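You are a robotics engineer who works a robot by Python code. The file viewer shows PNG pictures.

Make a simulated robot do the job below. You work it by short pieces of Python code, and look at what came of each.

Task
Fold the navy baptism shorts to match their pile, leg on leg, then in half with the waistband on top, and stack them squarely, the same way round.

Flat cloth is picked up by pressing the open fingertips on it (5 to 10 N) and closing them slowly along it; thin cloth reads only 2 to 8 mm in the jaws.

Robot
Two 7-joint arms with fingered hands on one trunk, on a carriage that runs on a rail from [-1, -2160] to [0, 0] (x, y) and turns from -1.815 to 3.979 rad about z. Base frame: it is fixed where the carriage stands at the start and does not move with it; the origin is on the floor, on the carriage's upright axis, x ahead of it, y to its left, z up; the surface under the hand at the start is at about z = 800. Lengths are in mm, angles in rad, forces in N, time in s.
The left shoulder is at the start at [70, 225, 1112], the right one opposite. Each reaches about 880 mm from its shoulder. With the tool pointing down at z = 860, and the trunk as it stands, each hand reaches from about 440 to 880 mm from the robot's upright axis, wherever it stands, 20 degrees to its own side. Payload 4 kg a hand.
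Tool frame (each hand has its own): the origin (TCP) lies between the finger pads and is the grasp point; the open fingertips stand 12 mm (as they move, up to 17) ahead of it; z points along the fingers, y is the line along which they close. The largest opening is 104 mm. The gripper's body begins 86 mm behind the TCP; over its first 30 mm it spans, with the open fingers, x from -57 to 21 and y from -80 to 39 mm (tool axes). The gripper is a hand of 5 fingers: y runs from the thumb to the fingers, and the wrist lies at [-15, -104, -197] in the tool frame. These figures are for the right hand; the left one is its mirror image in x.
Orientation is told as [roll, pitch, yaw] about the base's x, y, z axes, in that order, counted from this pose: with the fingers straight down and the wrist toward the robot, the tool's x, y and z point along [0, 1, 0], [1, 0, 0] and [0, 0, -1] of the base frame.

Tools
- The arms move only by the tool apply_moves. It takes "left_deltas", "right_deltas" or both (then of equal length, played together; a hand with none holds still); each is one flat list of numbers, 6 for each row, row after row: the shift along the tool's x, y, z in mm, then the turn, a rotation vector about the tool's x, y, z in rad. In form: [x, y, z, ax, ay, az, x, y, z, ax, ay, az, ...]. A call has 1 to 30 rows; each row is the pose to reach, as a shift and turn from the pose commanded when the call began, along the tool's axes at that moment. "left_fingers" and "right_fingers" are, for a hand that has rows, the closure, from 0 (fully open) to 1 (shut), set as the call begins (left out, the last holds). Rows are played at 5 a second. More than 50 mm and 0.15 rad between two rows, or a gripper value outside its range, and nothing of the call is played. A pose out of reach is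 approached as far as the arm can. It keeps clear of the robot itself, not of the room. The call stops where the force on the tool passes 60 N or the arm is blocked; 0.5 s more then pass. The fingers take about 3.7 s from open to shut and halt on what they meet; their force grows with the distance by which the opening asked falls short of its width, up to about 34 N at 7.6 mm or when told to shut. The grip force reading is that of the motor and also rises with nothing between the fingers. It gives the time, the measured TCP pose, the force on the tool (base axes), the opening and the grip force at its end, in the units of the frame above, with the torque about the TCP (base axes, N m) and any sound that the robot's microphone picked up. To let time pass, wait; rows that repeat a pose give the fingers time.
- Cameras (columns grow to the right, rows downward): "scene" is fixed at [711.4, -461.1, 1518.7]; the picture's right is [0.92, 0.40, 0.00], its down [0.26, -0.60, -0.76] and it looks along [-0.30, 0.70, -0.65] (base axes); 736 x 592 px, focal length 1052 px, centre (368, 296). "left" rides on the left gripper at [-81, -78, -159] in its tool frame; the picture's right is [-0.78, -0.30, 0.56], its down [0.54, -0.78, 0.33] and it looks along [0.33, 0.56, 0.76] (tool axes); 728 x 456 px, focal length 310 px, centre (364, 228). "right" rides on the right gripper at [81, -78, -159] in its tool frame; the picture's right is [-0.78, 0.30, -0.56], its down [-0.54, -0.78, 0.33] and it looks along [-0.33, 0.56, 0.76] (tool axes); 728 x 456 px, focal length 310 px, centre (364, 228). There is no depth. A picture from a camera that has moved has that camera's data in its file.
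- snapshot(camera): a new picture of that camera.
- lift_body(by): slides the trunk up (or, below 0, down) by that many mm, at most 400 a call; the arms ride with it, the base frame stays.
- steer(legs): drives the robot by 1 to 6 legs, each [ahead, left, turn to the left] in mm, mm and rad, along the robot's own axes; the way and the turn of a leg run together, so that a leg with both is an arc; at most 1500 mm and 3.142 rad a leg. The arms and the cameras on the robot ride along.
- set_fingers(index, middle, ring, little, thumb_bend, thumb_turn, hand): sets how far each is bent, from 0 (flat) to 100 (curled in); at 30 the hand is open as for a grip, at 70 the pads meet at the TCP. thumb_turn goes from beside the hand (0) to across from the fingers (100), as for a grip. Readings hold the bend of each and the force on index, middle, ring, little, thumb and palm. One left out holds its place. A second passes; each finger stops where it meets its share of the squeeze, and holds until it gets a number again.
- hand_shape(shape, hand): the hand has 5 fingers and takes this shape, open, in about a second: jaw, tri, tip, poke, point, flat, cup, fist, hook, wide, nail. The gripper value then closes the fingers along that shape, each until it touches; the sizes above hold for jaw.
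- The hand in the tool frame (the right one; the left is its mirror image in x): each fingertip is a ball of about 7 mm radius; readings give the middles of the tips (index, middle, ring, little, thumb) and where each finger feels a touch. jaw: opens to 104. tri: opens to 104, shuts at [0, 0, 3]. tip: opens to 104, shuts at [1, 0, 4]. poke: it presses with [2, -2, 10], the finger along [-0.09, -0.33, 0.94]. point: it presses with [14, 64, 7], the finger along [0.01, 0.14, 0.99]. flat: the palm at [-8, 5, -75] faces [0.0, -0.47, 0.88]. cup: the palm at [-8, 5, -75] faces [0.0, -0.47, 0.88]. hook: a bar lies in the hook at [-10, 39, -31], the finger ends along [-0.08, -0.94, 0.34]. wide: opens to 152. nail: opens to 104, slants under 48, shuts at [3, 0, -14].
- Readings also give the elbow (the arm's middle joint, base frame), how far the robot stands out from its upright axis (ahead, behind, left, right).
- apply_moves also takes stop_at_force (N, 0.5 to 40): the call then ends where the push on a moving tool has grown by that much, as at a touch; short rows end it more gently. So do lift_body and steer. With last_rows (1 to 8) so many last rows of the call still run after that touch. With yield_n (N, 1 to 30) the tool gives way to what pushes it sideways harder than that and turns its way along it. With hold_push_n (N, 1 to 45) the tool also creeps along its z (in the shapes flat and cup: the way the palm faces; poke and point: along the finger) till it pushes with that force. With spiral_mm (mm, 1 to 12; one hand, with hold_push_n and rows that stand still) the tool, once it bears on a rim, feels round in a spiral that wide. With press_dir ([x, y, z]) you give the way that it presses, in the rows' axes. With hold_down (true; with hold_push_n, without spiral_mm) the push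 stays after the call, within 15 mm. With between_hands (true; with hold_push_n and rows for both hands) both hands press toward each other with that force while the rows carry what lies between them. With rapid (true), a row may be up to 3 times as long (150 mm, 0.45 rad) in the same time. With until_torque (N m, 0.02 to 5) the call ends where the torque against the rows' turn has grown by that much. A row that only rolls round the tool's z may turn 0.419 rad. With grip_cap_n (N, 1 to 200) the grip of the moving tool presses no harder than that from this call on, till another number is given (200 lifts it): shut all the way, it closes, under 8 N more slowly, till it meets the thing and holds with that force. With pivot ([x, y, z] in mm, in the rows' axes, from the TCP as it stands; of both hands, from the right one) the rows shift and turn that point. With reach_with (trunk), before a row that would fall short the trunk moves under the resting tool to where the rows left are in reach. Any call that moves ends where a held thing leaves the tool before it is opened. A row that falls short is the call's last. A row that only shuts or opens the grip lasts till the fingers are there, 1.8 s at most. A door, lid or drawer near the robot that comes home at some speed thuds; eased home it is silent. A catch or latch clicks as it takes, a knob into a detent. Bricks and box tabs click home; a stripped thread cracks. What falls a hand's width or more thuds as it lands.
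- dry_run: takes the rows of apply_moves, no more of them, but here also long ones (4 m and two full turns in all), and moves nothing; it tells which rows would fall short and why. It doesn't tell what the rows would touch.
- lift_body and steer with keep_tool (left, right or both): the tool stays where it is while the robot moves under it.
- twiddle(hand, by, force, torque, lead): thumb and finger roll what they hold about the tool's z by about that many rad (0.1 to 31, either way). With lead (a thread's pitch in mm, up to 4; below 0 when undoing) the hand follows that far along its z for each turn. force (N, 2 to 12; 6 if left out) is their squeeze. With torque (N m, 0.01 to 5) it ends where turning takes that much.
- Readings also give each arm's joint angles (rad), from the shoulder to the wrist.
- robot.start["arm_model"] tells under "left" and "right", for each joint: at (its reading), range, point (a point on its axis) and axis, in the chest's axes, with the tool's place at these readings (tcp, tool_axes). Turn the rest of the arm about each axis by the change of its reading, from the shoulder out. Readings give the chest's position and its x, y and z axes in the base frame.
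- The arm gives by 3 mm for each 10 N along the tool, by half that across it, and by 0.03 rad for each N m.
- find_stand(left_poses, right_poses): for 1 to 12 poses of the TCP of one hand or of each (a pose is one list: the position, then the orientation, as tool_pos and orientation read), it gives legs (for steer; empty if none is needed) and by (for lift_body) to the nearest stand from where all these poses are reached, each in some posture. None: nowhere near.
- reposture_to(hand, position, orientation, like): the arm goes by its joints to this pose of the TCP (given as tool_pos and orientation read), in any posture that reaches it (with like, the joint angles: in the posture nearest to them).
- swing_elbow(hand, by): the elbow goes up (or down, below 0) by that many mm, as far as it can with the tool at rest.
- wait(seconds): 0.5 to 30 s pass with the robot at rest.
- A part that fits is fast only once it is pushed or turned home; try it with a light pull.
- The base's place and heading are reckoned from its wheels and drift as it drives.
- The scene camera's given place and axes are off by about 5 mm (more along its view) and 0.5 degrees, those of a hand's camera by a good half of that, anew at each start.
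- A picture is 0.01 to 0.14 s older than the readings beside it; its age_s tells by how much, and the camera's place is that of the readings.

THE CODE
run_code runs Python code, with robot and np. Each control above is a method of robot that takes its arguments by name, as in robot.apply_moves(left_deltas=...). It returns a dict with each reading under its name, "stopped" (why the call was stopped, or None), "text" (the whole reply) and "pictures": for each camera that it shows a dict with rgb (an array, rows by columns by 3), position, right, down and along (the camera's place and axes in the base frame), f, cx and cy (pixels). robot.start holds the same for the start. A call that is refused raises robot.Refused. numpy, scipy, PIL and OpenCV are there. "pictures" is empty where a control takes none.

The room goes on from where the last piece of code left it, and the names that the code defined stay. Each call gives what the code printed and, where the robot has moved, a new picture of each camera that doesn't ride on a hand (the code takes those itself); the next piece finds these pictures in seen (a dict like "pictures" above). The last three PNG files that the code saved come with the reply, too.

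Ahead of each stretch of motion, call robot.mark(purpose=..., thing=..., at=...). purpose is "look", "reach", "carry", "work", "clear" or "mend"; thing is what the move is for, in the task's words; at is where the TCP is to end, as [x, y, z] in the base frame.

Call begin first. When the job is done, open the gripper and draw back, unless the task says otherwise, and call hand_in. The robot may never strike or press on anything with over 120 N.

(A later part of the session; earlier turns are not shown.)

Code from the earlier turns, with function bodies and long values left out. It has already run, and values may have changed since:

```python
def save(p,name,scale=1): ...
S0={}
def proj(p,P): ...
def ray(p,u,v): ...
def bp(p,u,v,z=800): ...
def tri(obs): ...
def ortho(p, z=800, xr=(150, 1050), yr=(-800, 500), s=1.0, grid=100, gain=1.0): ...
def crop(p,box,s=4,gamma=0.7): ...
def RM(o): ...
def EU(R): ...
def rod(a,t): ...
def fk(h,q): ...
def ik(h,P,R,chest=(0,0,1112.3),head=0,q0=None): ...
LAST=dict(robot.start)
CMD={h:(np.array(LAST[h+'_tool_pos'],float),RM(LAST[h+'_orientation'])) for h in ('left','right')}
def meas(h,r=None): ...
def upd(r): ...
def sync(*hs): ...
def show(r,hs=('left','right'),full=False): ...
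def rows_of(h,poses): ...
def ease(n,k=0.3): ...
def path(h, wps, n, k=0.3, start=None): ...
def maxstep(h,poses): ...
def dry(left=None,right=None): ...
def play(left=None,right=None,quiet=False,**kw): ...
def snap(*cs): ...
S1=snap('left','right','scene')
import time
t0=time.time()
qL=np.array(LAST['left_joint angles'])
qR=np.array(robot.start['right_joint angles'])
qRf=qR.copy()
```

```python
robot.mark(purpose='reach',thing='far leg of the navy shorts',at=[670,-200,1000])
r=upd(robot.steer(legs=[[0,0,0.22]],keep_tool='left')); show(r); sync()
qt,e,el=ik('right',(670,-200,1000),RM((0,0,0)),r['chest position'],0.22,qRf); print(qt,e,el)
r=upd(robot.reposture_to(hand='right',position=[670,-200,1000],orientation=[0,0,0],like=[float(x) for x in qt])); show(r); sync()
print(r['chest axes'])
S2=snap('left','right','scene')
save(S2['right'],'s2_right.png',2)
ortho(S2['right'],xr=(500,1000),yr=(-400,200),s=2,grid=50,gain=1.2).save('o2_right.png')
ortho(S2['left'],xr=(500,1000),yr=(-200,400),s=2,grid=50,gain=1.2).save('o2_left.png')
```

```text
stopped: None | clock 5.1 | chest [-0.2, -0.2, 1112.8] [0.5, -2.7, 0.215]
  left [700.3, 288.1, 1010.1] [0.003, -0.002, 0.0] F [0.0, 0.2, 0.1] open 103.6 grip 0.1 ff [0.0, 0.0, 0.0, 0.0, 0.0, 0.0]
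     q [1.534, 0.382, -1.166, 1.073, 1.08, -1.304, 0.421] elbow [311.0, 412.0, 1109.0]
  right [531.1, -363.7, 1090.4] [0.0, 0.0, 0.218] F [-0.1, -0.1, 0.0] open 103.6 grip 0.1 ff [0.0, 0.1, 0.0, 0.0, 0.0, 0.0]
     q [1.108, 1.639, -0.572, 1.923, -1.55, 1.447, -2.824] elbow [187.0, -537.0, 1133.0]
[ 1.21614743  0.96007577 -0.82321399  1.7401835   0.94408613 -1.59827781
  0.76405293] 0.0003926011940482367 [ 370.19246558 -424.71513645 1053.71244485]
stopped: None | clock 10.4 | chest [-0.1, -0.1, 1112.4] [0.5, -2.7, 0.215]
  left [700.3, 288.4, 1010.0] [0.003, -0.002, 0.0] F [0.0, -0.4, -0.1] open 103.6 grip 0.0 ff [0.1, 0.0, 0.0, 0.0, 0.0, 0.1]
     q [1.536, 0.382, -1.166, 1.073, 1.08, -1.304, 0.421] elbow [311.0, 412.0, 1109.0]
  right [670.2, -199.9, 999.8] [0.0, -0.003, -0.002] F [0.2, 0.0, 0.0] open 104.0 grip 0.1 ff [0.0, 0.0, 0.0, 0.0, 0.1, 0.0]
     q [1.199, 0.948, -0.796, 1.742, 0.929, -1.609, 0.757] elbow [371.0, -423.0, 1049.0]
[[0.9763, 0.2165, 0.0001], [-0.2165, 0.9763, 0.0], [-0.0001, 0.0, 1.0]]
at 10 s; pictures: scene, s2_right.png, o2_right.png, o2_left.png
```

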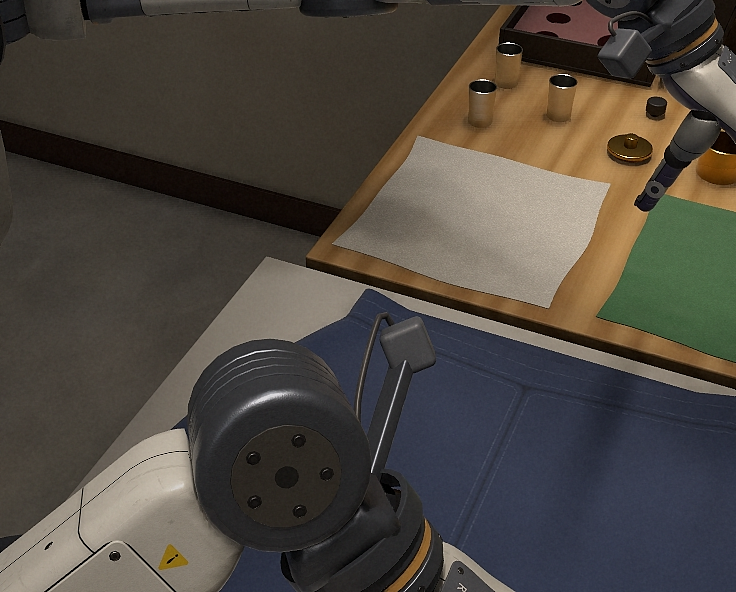

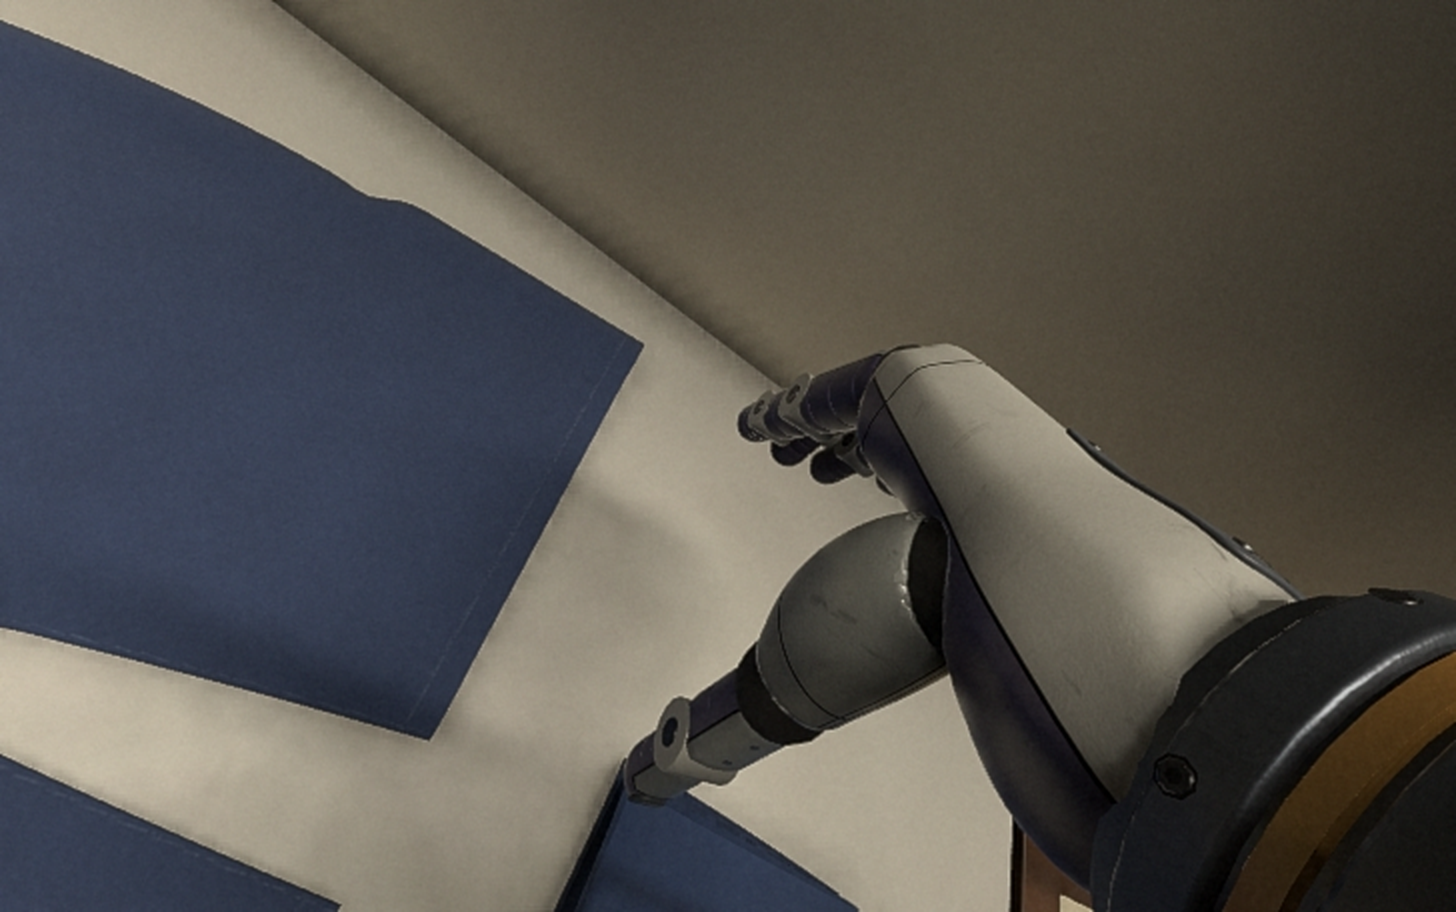

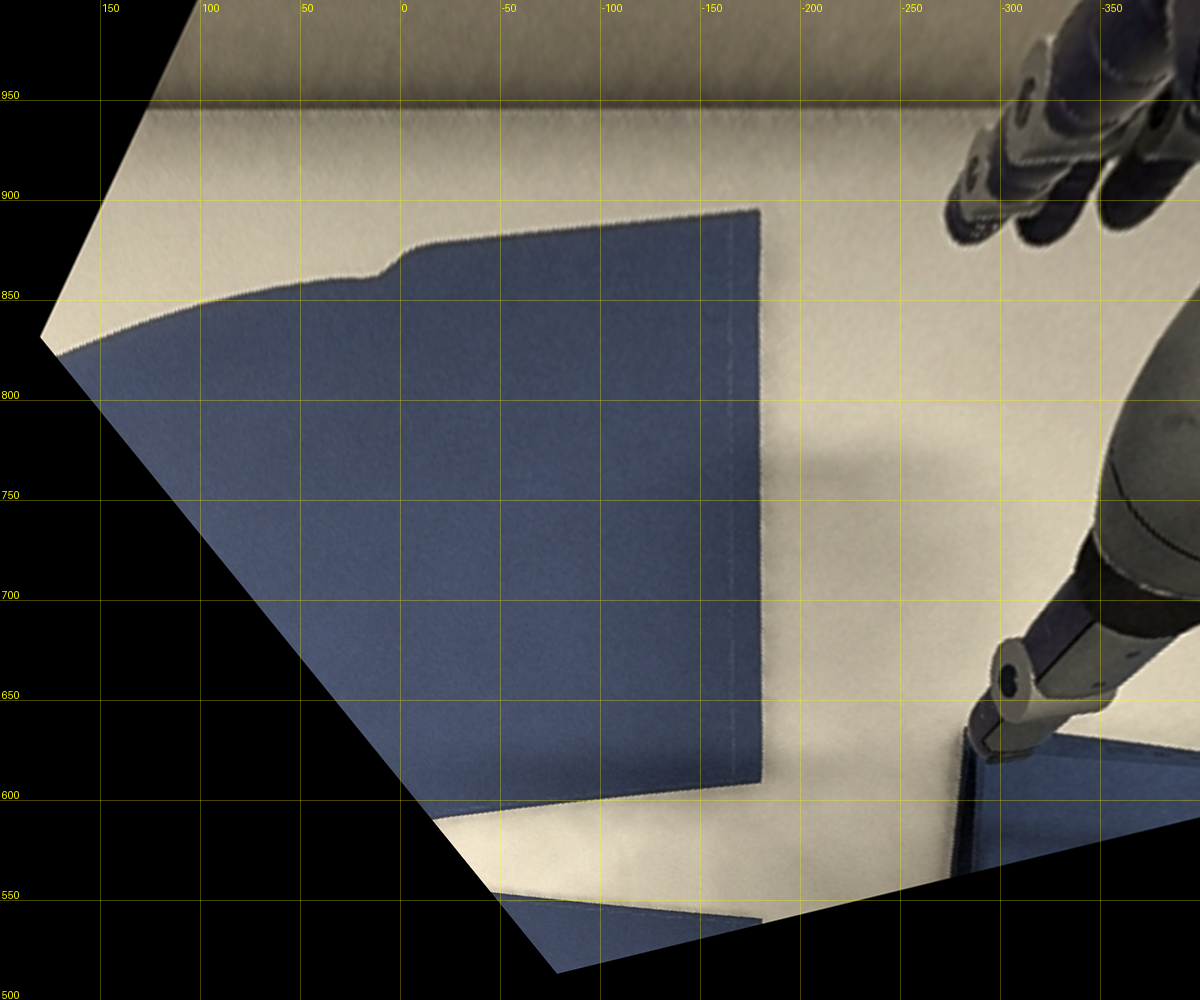

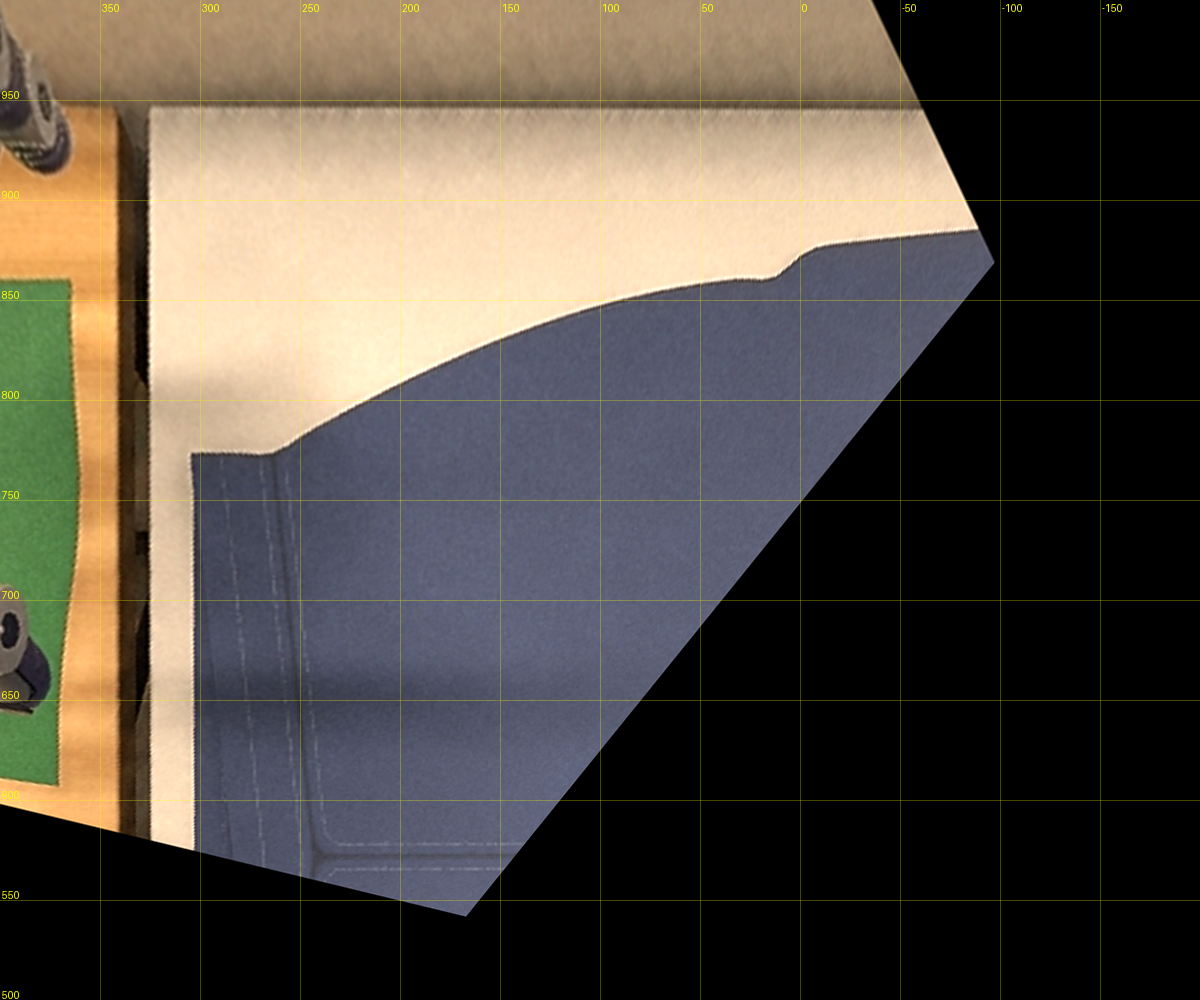

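```python
robot.mark(purpose='reach',thing='far leg of the navy shorts: waistband corner and hem corner',at=[860,-158,850])
pl=path('left',[((735,281,900),(0,0,0)),((741,279,850),(0,0,0))],10)
pr=path('right',[((830,-163,905),(0,0,0)),((860,-158,850),(0,0,0))],10)
print(maxstep('left',pl),maxstep('right',pr))
t=dry(pl,pr); print(t)
if t.startswith('every row'):
    r=play(pl,pr,left_fingers=0.33,right_fingers=0.33,quiet=True); show(r,full=True)
    S3=snap('left','right','scene')
    save(S3['right'],'s3_right.png',2); save(S3['left'],'s3_left.png',2)
```

```text
(np.float64(21.279907211095534), 0.0006610580201349429) (np.float64(33.30490988544996), 0.0006130588313010445)
every row is in reach
left fingertips at the last pose, as now bent (base frame): [[799.0, 273.0, 847.0], [800.0, 290.0, 846.0], [801.0, 307.0, 850.0], [798.0, 322.0, 869.0], [682.0, 279.0, 848.0]]
right fingertips at the last pose, as now bent (base frame): [[917.0, -152.0, 846.0], [918.0, -169.0, 845.0], [918.0, -186.0, 849.0], [916.0, -201.0, 868.0], [800.0, -158.0, 848.0]]
stopped: None | clock 12.9 | chest [-0.0, -0.1, 1113.1] [0.5, -2.7, 0.215]
  left [740.8, 278.3, 850.0] [0.002, -0.002, 0.0] F [0.0, 0.0, -0.3] open 68.5 grip 0.0 ff [0.0, 0.0, 0.1, 0.0, 0.0, 0.0]
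     q [1.333, 0.246, -1.225, 0.808, 0.995, -0.997, 0.353] elbow [325.0, 368.0, 1041.0]
     tips [[-6.2, 41.6, 3.6], [11.0, 41.6, 4.4], [26.5, 43.3, 0.2], [42.9, 44.7, -13.6], [0.6, -43.1, 3.7]] bend [43.0, 43.0, 43.0, 43.0, 44.0, 99.0]
  right [859.3, -157.3, 849.7] [0.002, 0.003, 0.002] F [0.1, 0.0, 0.1] open 68.1 grip 0.1 ff [0.0, 0.1, 0.0, 0.0, 0.1, 0.0]
     q [1.29, 0.401, -0.915, 0.597, 0.77, -1.03, 0.354] elbow [445.0, -253.0, 1036.0]
     tips [[6.5, 42.0, 4.2], [-10.1, 41.6, 4.5], [-27.3, 42.2, -0.2], [-41.9, 44.1, -12.6], [0.8, -43.2, 2.6]] bend [43.0, 43.0, 43.0, 43.0, 44.0, 99.0]
  >> left joints allow a turn about the tool's z of: [0.524, -1.047]
  >> right joints allow a turn about the tool's z of: [0.524, -0.349]
at 13 s; pictures: scene, s3_right.png, s3_left.png
```

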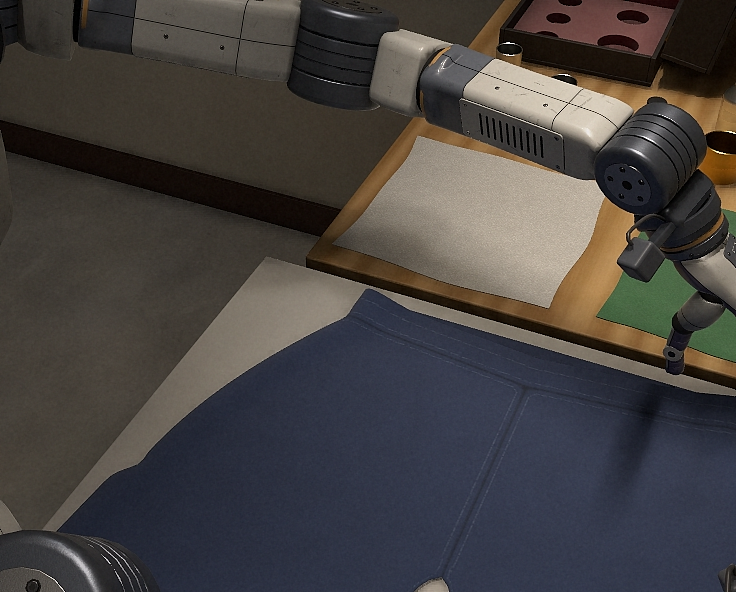

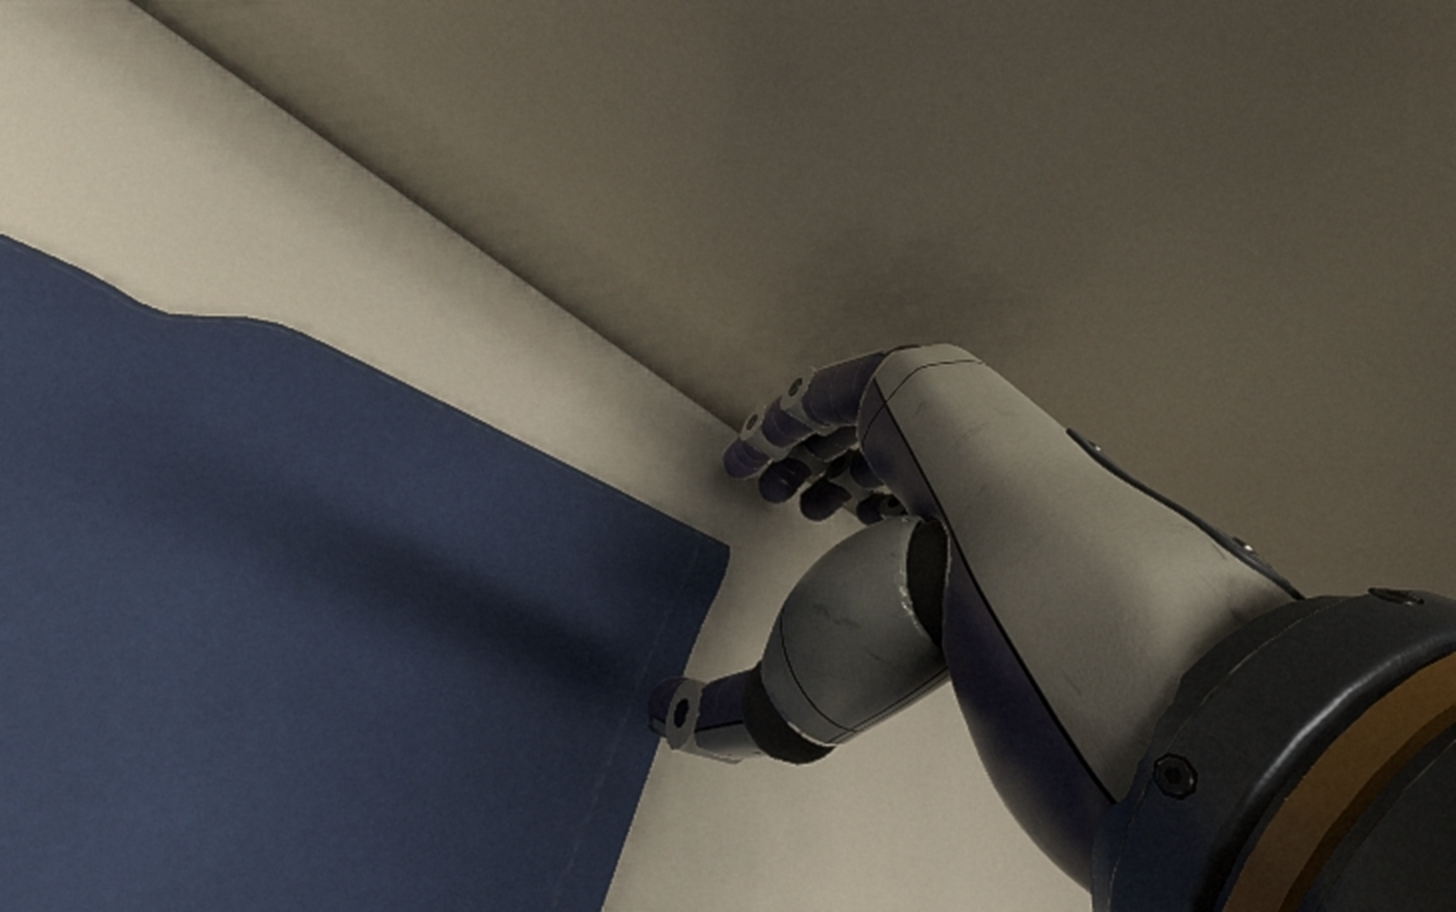

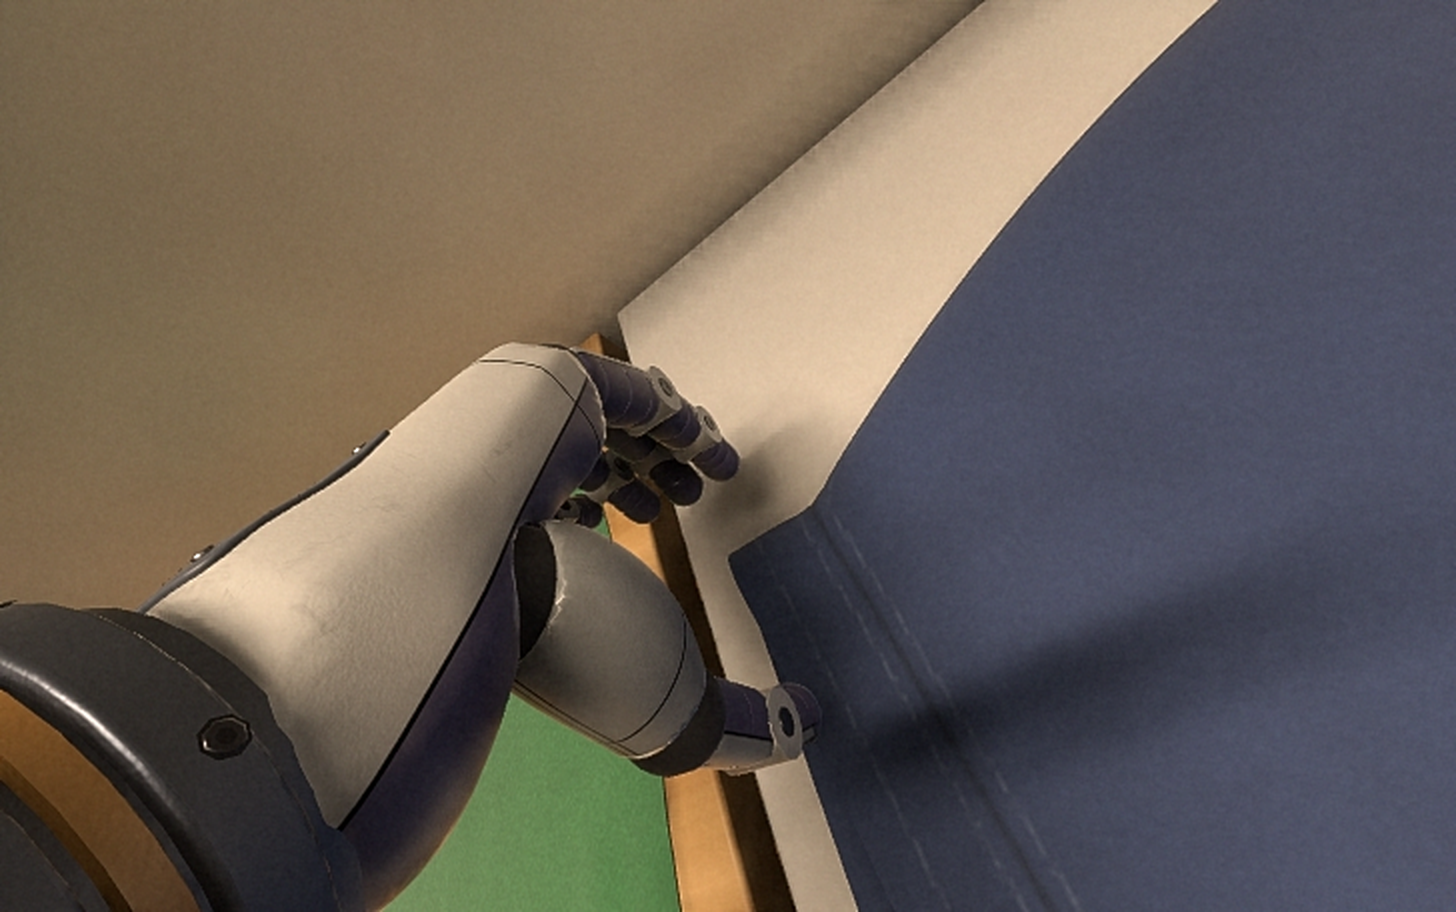

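```python
print('hem outer',tri([(S0['right'],622/2,278/2),(S1['right'],449/2,42/2),(S2['right'],643/2,344/2),(S3['right'],729/2,547/2)]))
print('hem outer',tri([(S0['left'],1296/2,2/2),(S3['right'],729/2,547/2)]))
print('waist far',tri([(S0['left'],821/2,465/2),(S1['left'],864/2,543/2),(S3['left'],729/2,555/2)]))
print('table far left',tri([(S0['left'],746/2,350/2),(S1['left'],755/2,372/2),(S3['left'],618/2,316/2)]))
ortho(S3['right'],xr=(740,960),yr=(-240,60),s=4,grid=20,gain=1.8).save('c1.png')
ortho(S3['left'],xr=(640,900),yr=(60,360),s=4,grid=20,gain=1.5).save('c2.png')
```

```text
hem outer (array([ 889.27652974, -178.51256023,  806.4557475 ]), [array([ 0.4, -0.1]), array([ 0.3, -0.2]), array([0. , 0.1]), array([-1.3,  0.5])])
hem outer (array([ 898.02949164, -187.09636212,  791.89865425]), [array([-0.2,  0. ]), array([0.1, 0.3])])
waist far (array([771.04053057, 303.01481067, 804.99176189]), [array([0.3, 0.1]), array([-0.2, -0.2]), array([-0.4, -0.1])])
table far left (array([947.49051834, 324.99351421, 796.88750324]), [array([0.3, 0.1]), array([-0.5,  0.1]), array([ 0.1, -0.4])])
at 13 s; pictures: c1.png, c2.png
```

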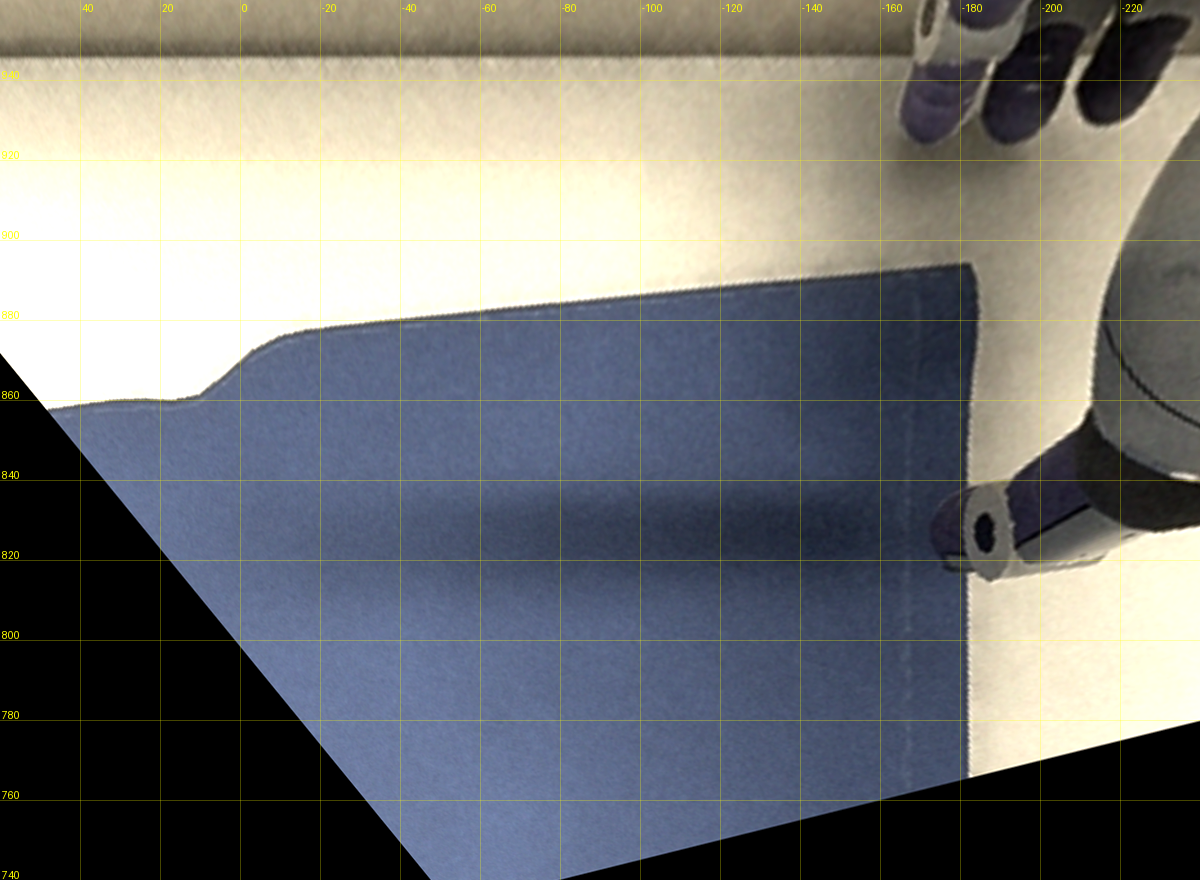

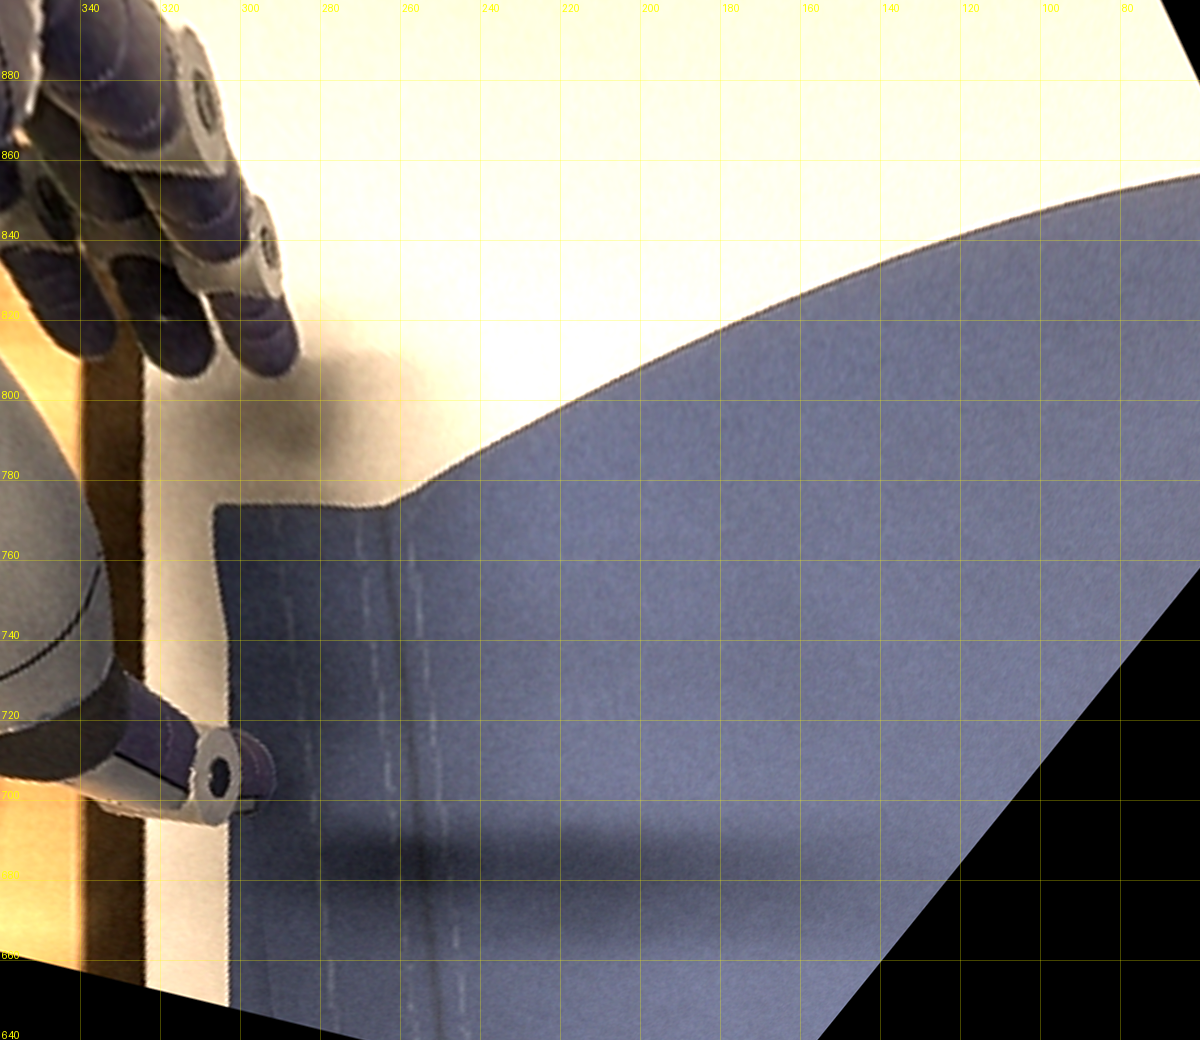

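```python
robot.mark(purpose='reach',thing='far leg of the navy shorts: waistband corner and hem corner',at=[860,-158,811])
pl=path('left',[((741,279,818),(0,0,0))],3)
pr=path('right',[((860,-158,818),(0,0,0))],3)
r=play(pl,pr)
r=play([CMD['left']]*5,[CMD['right']]*5,hold_push_n=7,quiet=True); show(r,full=True)
S4=snap('left','right')
save(S4['right'],'s4_right.png',2); save(S4['left'],'s4_left.png',2)
```

```text
stopped: None | clock 14.0 | chest [-0.0, -0.3, 1113.2] [0.5, -2.7, 0.215]
  left [740.9, 278.9, 817.9] [0.003, -0.002, 0.0] F [-0.2, -0.3, -0.1] open 68.5 grip 0.0 ff [0.0, 0.0, 0.1, 0.0, 0.0, 0.0]
     q [1.288, 0.229, -1.225, 0.766, 0.976, -0.941, 0.34] elbow [323.0, 362.0, 1026.0]
  right [858.7, -158.1, 817.4] [0.0, 0.003, 0.002] F [-0.2, -0.2, 0.1] open 68.1 grip 0.0 ff [0.0, 0.0, 0.1, 0.1, 0.0, 0.0]
     q [1.251, 0.38, -0.909, 0.548, 0.759, -0.965, 0.346] elbow [443.0, -247.0, 1024.0]
  >> left joints allow a turn about the tool's z of: [0.524, -0.873]
  >> right joints allow a turn about the tool's z of: [0.524, -0.349]
stopped: None | clock 15.6 | chest [-1.8, -0.4, 1113.2] [0.5, -2.7, 0.215]
  left [740.7, 278.3, 813.0] [0.002, 0.002, -0.002] F [1.0, 0.0, 7.3] open 71.4 grip 0.1 ff [0.0, 0.0, 0.0, 0.1, 0.0, 0.0]
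     q [1.283, 0.216, -1.222, 0.74, 0.979, -0.93, 0.326] elbow [324.0, 358.0, 1024.0]
     tips [[-6.2, 41.6, 3.6], [11.0, 41.6, 4.4], [26.5, 43.3, 0.2], [42.9, 44.7, -13.6], [0.8, -42.8, 3.8]] bend [43.0, 43.0, 43.0, 43.0, 42.0, 99.0]
  right [858.7, -157.6, 812.6] [0.002, 0.005, 0.002] F [1.2, -1.0, 6.7] open 71.0 grip 0.0 ff [0.0, 0.0, 0.0, 0.0, 0.0, 0.0]
     q [1.255, 0.363, -0.904, 0.506, 0.763, -0.944, 0.325] elbow [444.0, -241.0, 1024.0]
     tips [[6.5, 42.0, 4.2], [-10.1, 41.6, 4.5], [-27.3, 42.2, -0.2], [-41.9, 44.1, -12.6], [-0.5, -41.6, 4.0]] bend [43.0, 43.0, 43.0, 43.0, 42.0, 99.0]
  >> left joints allow a turn about the tool's z of: [0.524, -0.873]
  >> right joints allow a turn about the tool's z of: [0.524, -0.349]
at 16 s; pictures: scene, s4_right.png, s4_left.png
```

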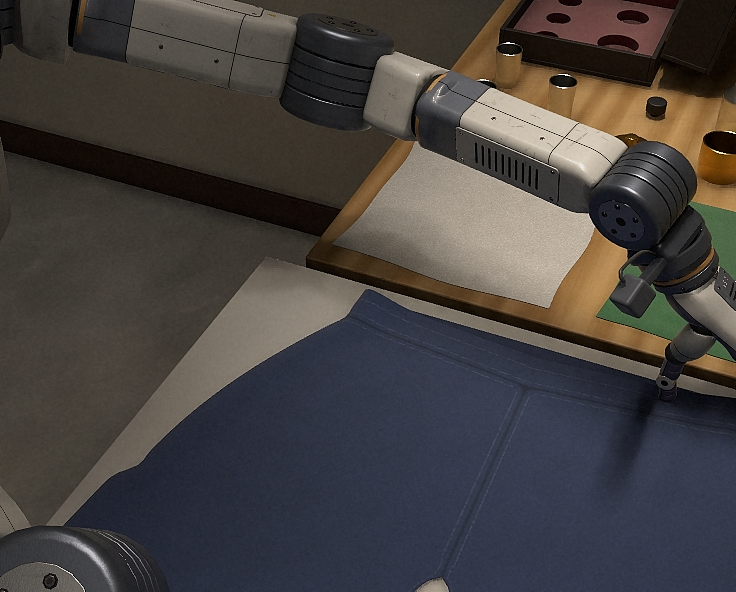

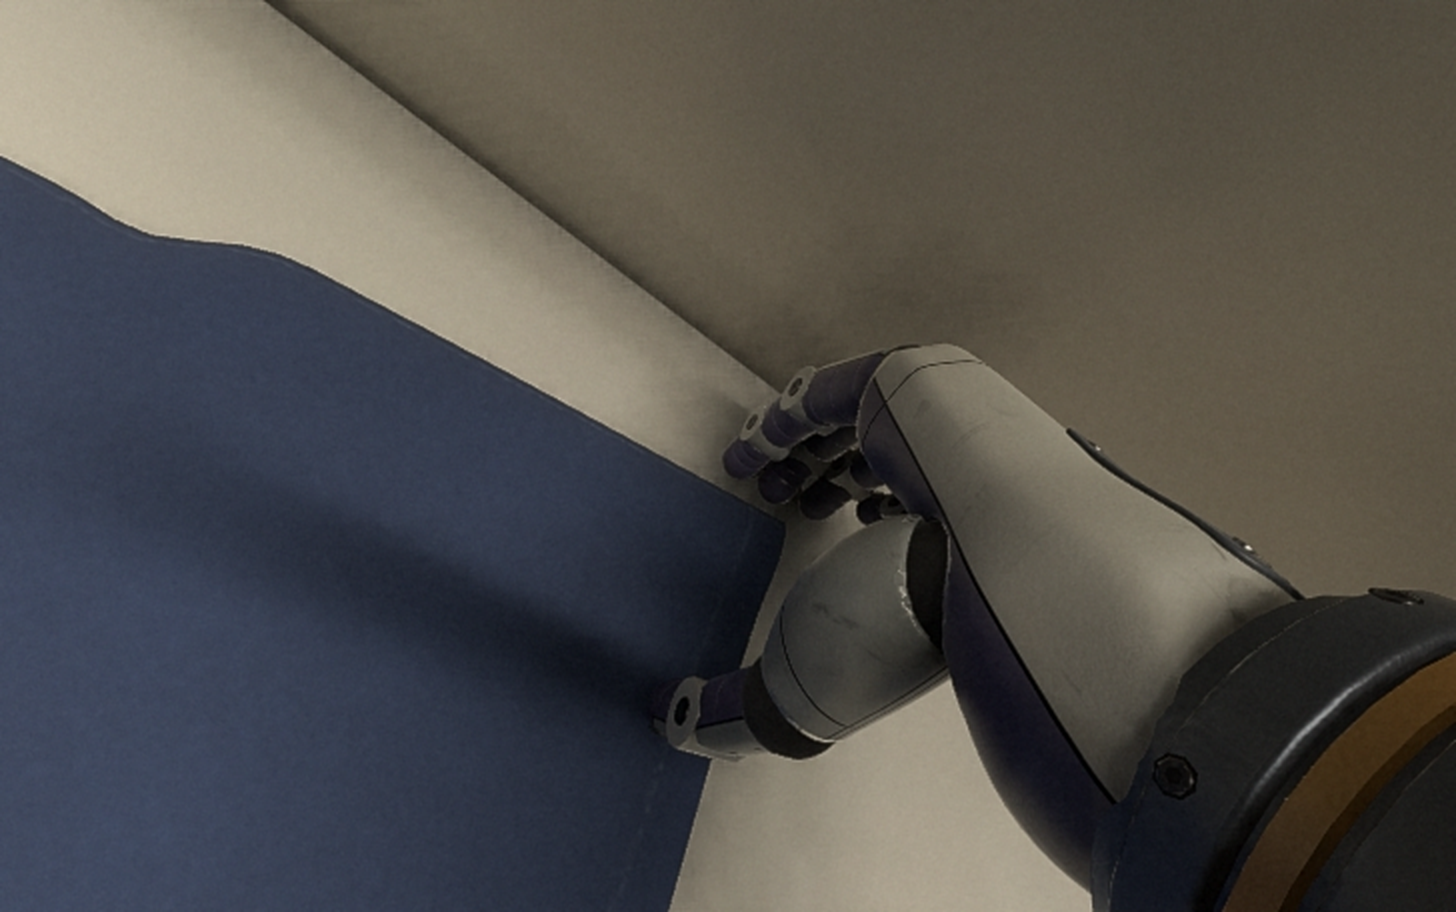

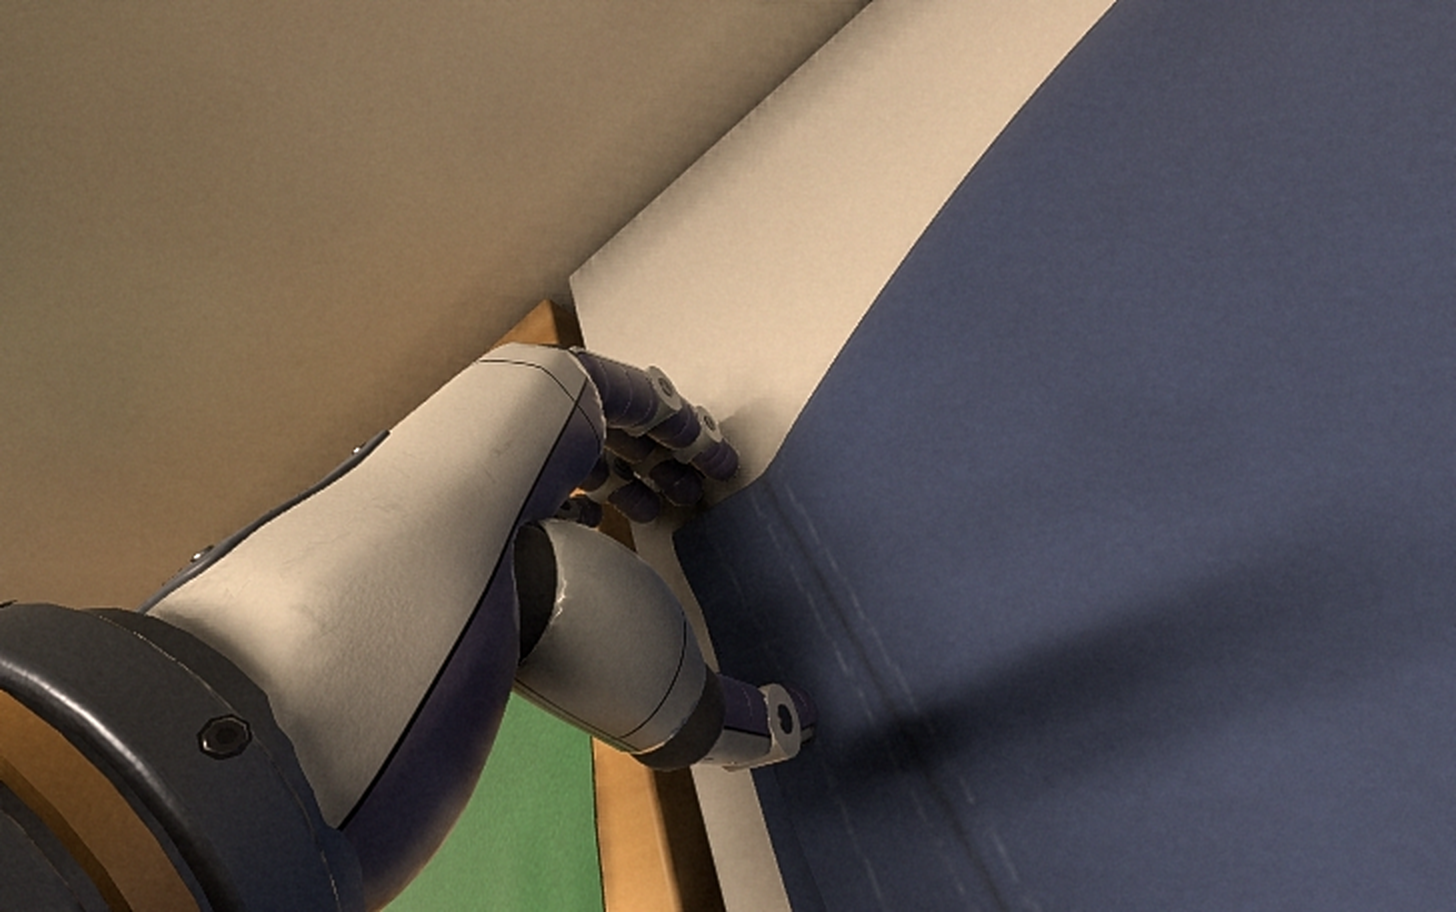

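```python
def lin(h,d,n,hold=0):
    P,R=CMD[h]
    return [(P+np.array(d,float)*(i+1)/n,R) for i in range(n)]+[(P+np.array(d,float),R)]*hold
robot.mark(purpose='reach',thing='far leg of the navy shorts: pinch the side seam',at=[831,-158,812])
r=play(lin('left',(-28,0,0),11,3),lin('right',(-28,0,0),11,3),hold_push_n=6,left_fingers=1.0,right_fingers=1.0,quiet=True); show(r,full=True)
S5=snap('left','right')
save(S5['right'],'s5_right.png',2); save(S5['left'],'s5_left.png',2)
```

```text
stopped: None | clock 18.9 | chest [-1.7, -0.4, 1113.1] [0.5, -2.7, 0.215]
  left [712.7, 277.1, 813.7] [0.0, -0.005, -0.002] F [-0.4, -1.0, 5.8] open 0.0 grip 34.1 ff [0.1, 0.0, 0.1, 0.1, 0.0, 0.0]
     q [1.241, 0.332, -1.23, 0.981, 0.918, -0.983, 0.456] elbow [304.0, 393.0, 1014.0]
     tips [[-5.7, 4.4, 3.8], [12.1, 2.2, 5.7], [26.5, 0.1, 1.1], [43.3, 1.6, -12.4], [0.7, -11.8, 2.5]] bend [69.0, 71.0, 72.0, 72.0, 67.0, 100.0]
  right [830.7, -156.1, 814.0] [0.004, 0.0, 0.002] F [0.9, 0.7, 6.0] open 0.0 grip 34.2 ff [0.0, 0.0, 0.0, 0.0, 0.0, 0.0]
     q [1.155, 0.49, -0.908, 0.829, 0.717, -1.049, 0.48] elbow [428.0, -285.0, 1000.0]
     tips [[6.2, 2.0, 3.9], [-11.4, 4.0, 5.0], [-26.8, 0.5, 0.8], [-43.1, 2.9, -12.0], [-0.6, -11.9, 3.1]] bend [70.0, 70.0, 72.0, 72.0, 67.0, 100.0]
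  >> left joints allow a turn about the tool's z of: [0.873, -1.222]
  >> right joints allow a turn about the tool's z of: [0.873, -0.698]
at 19 s; pictures: scene, s5_right.png, s5_left.png
```

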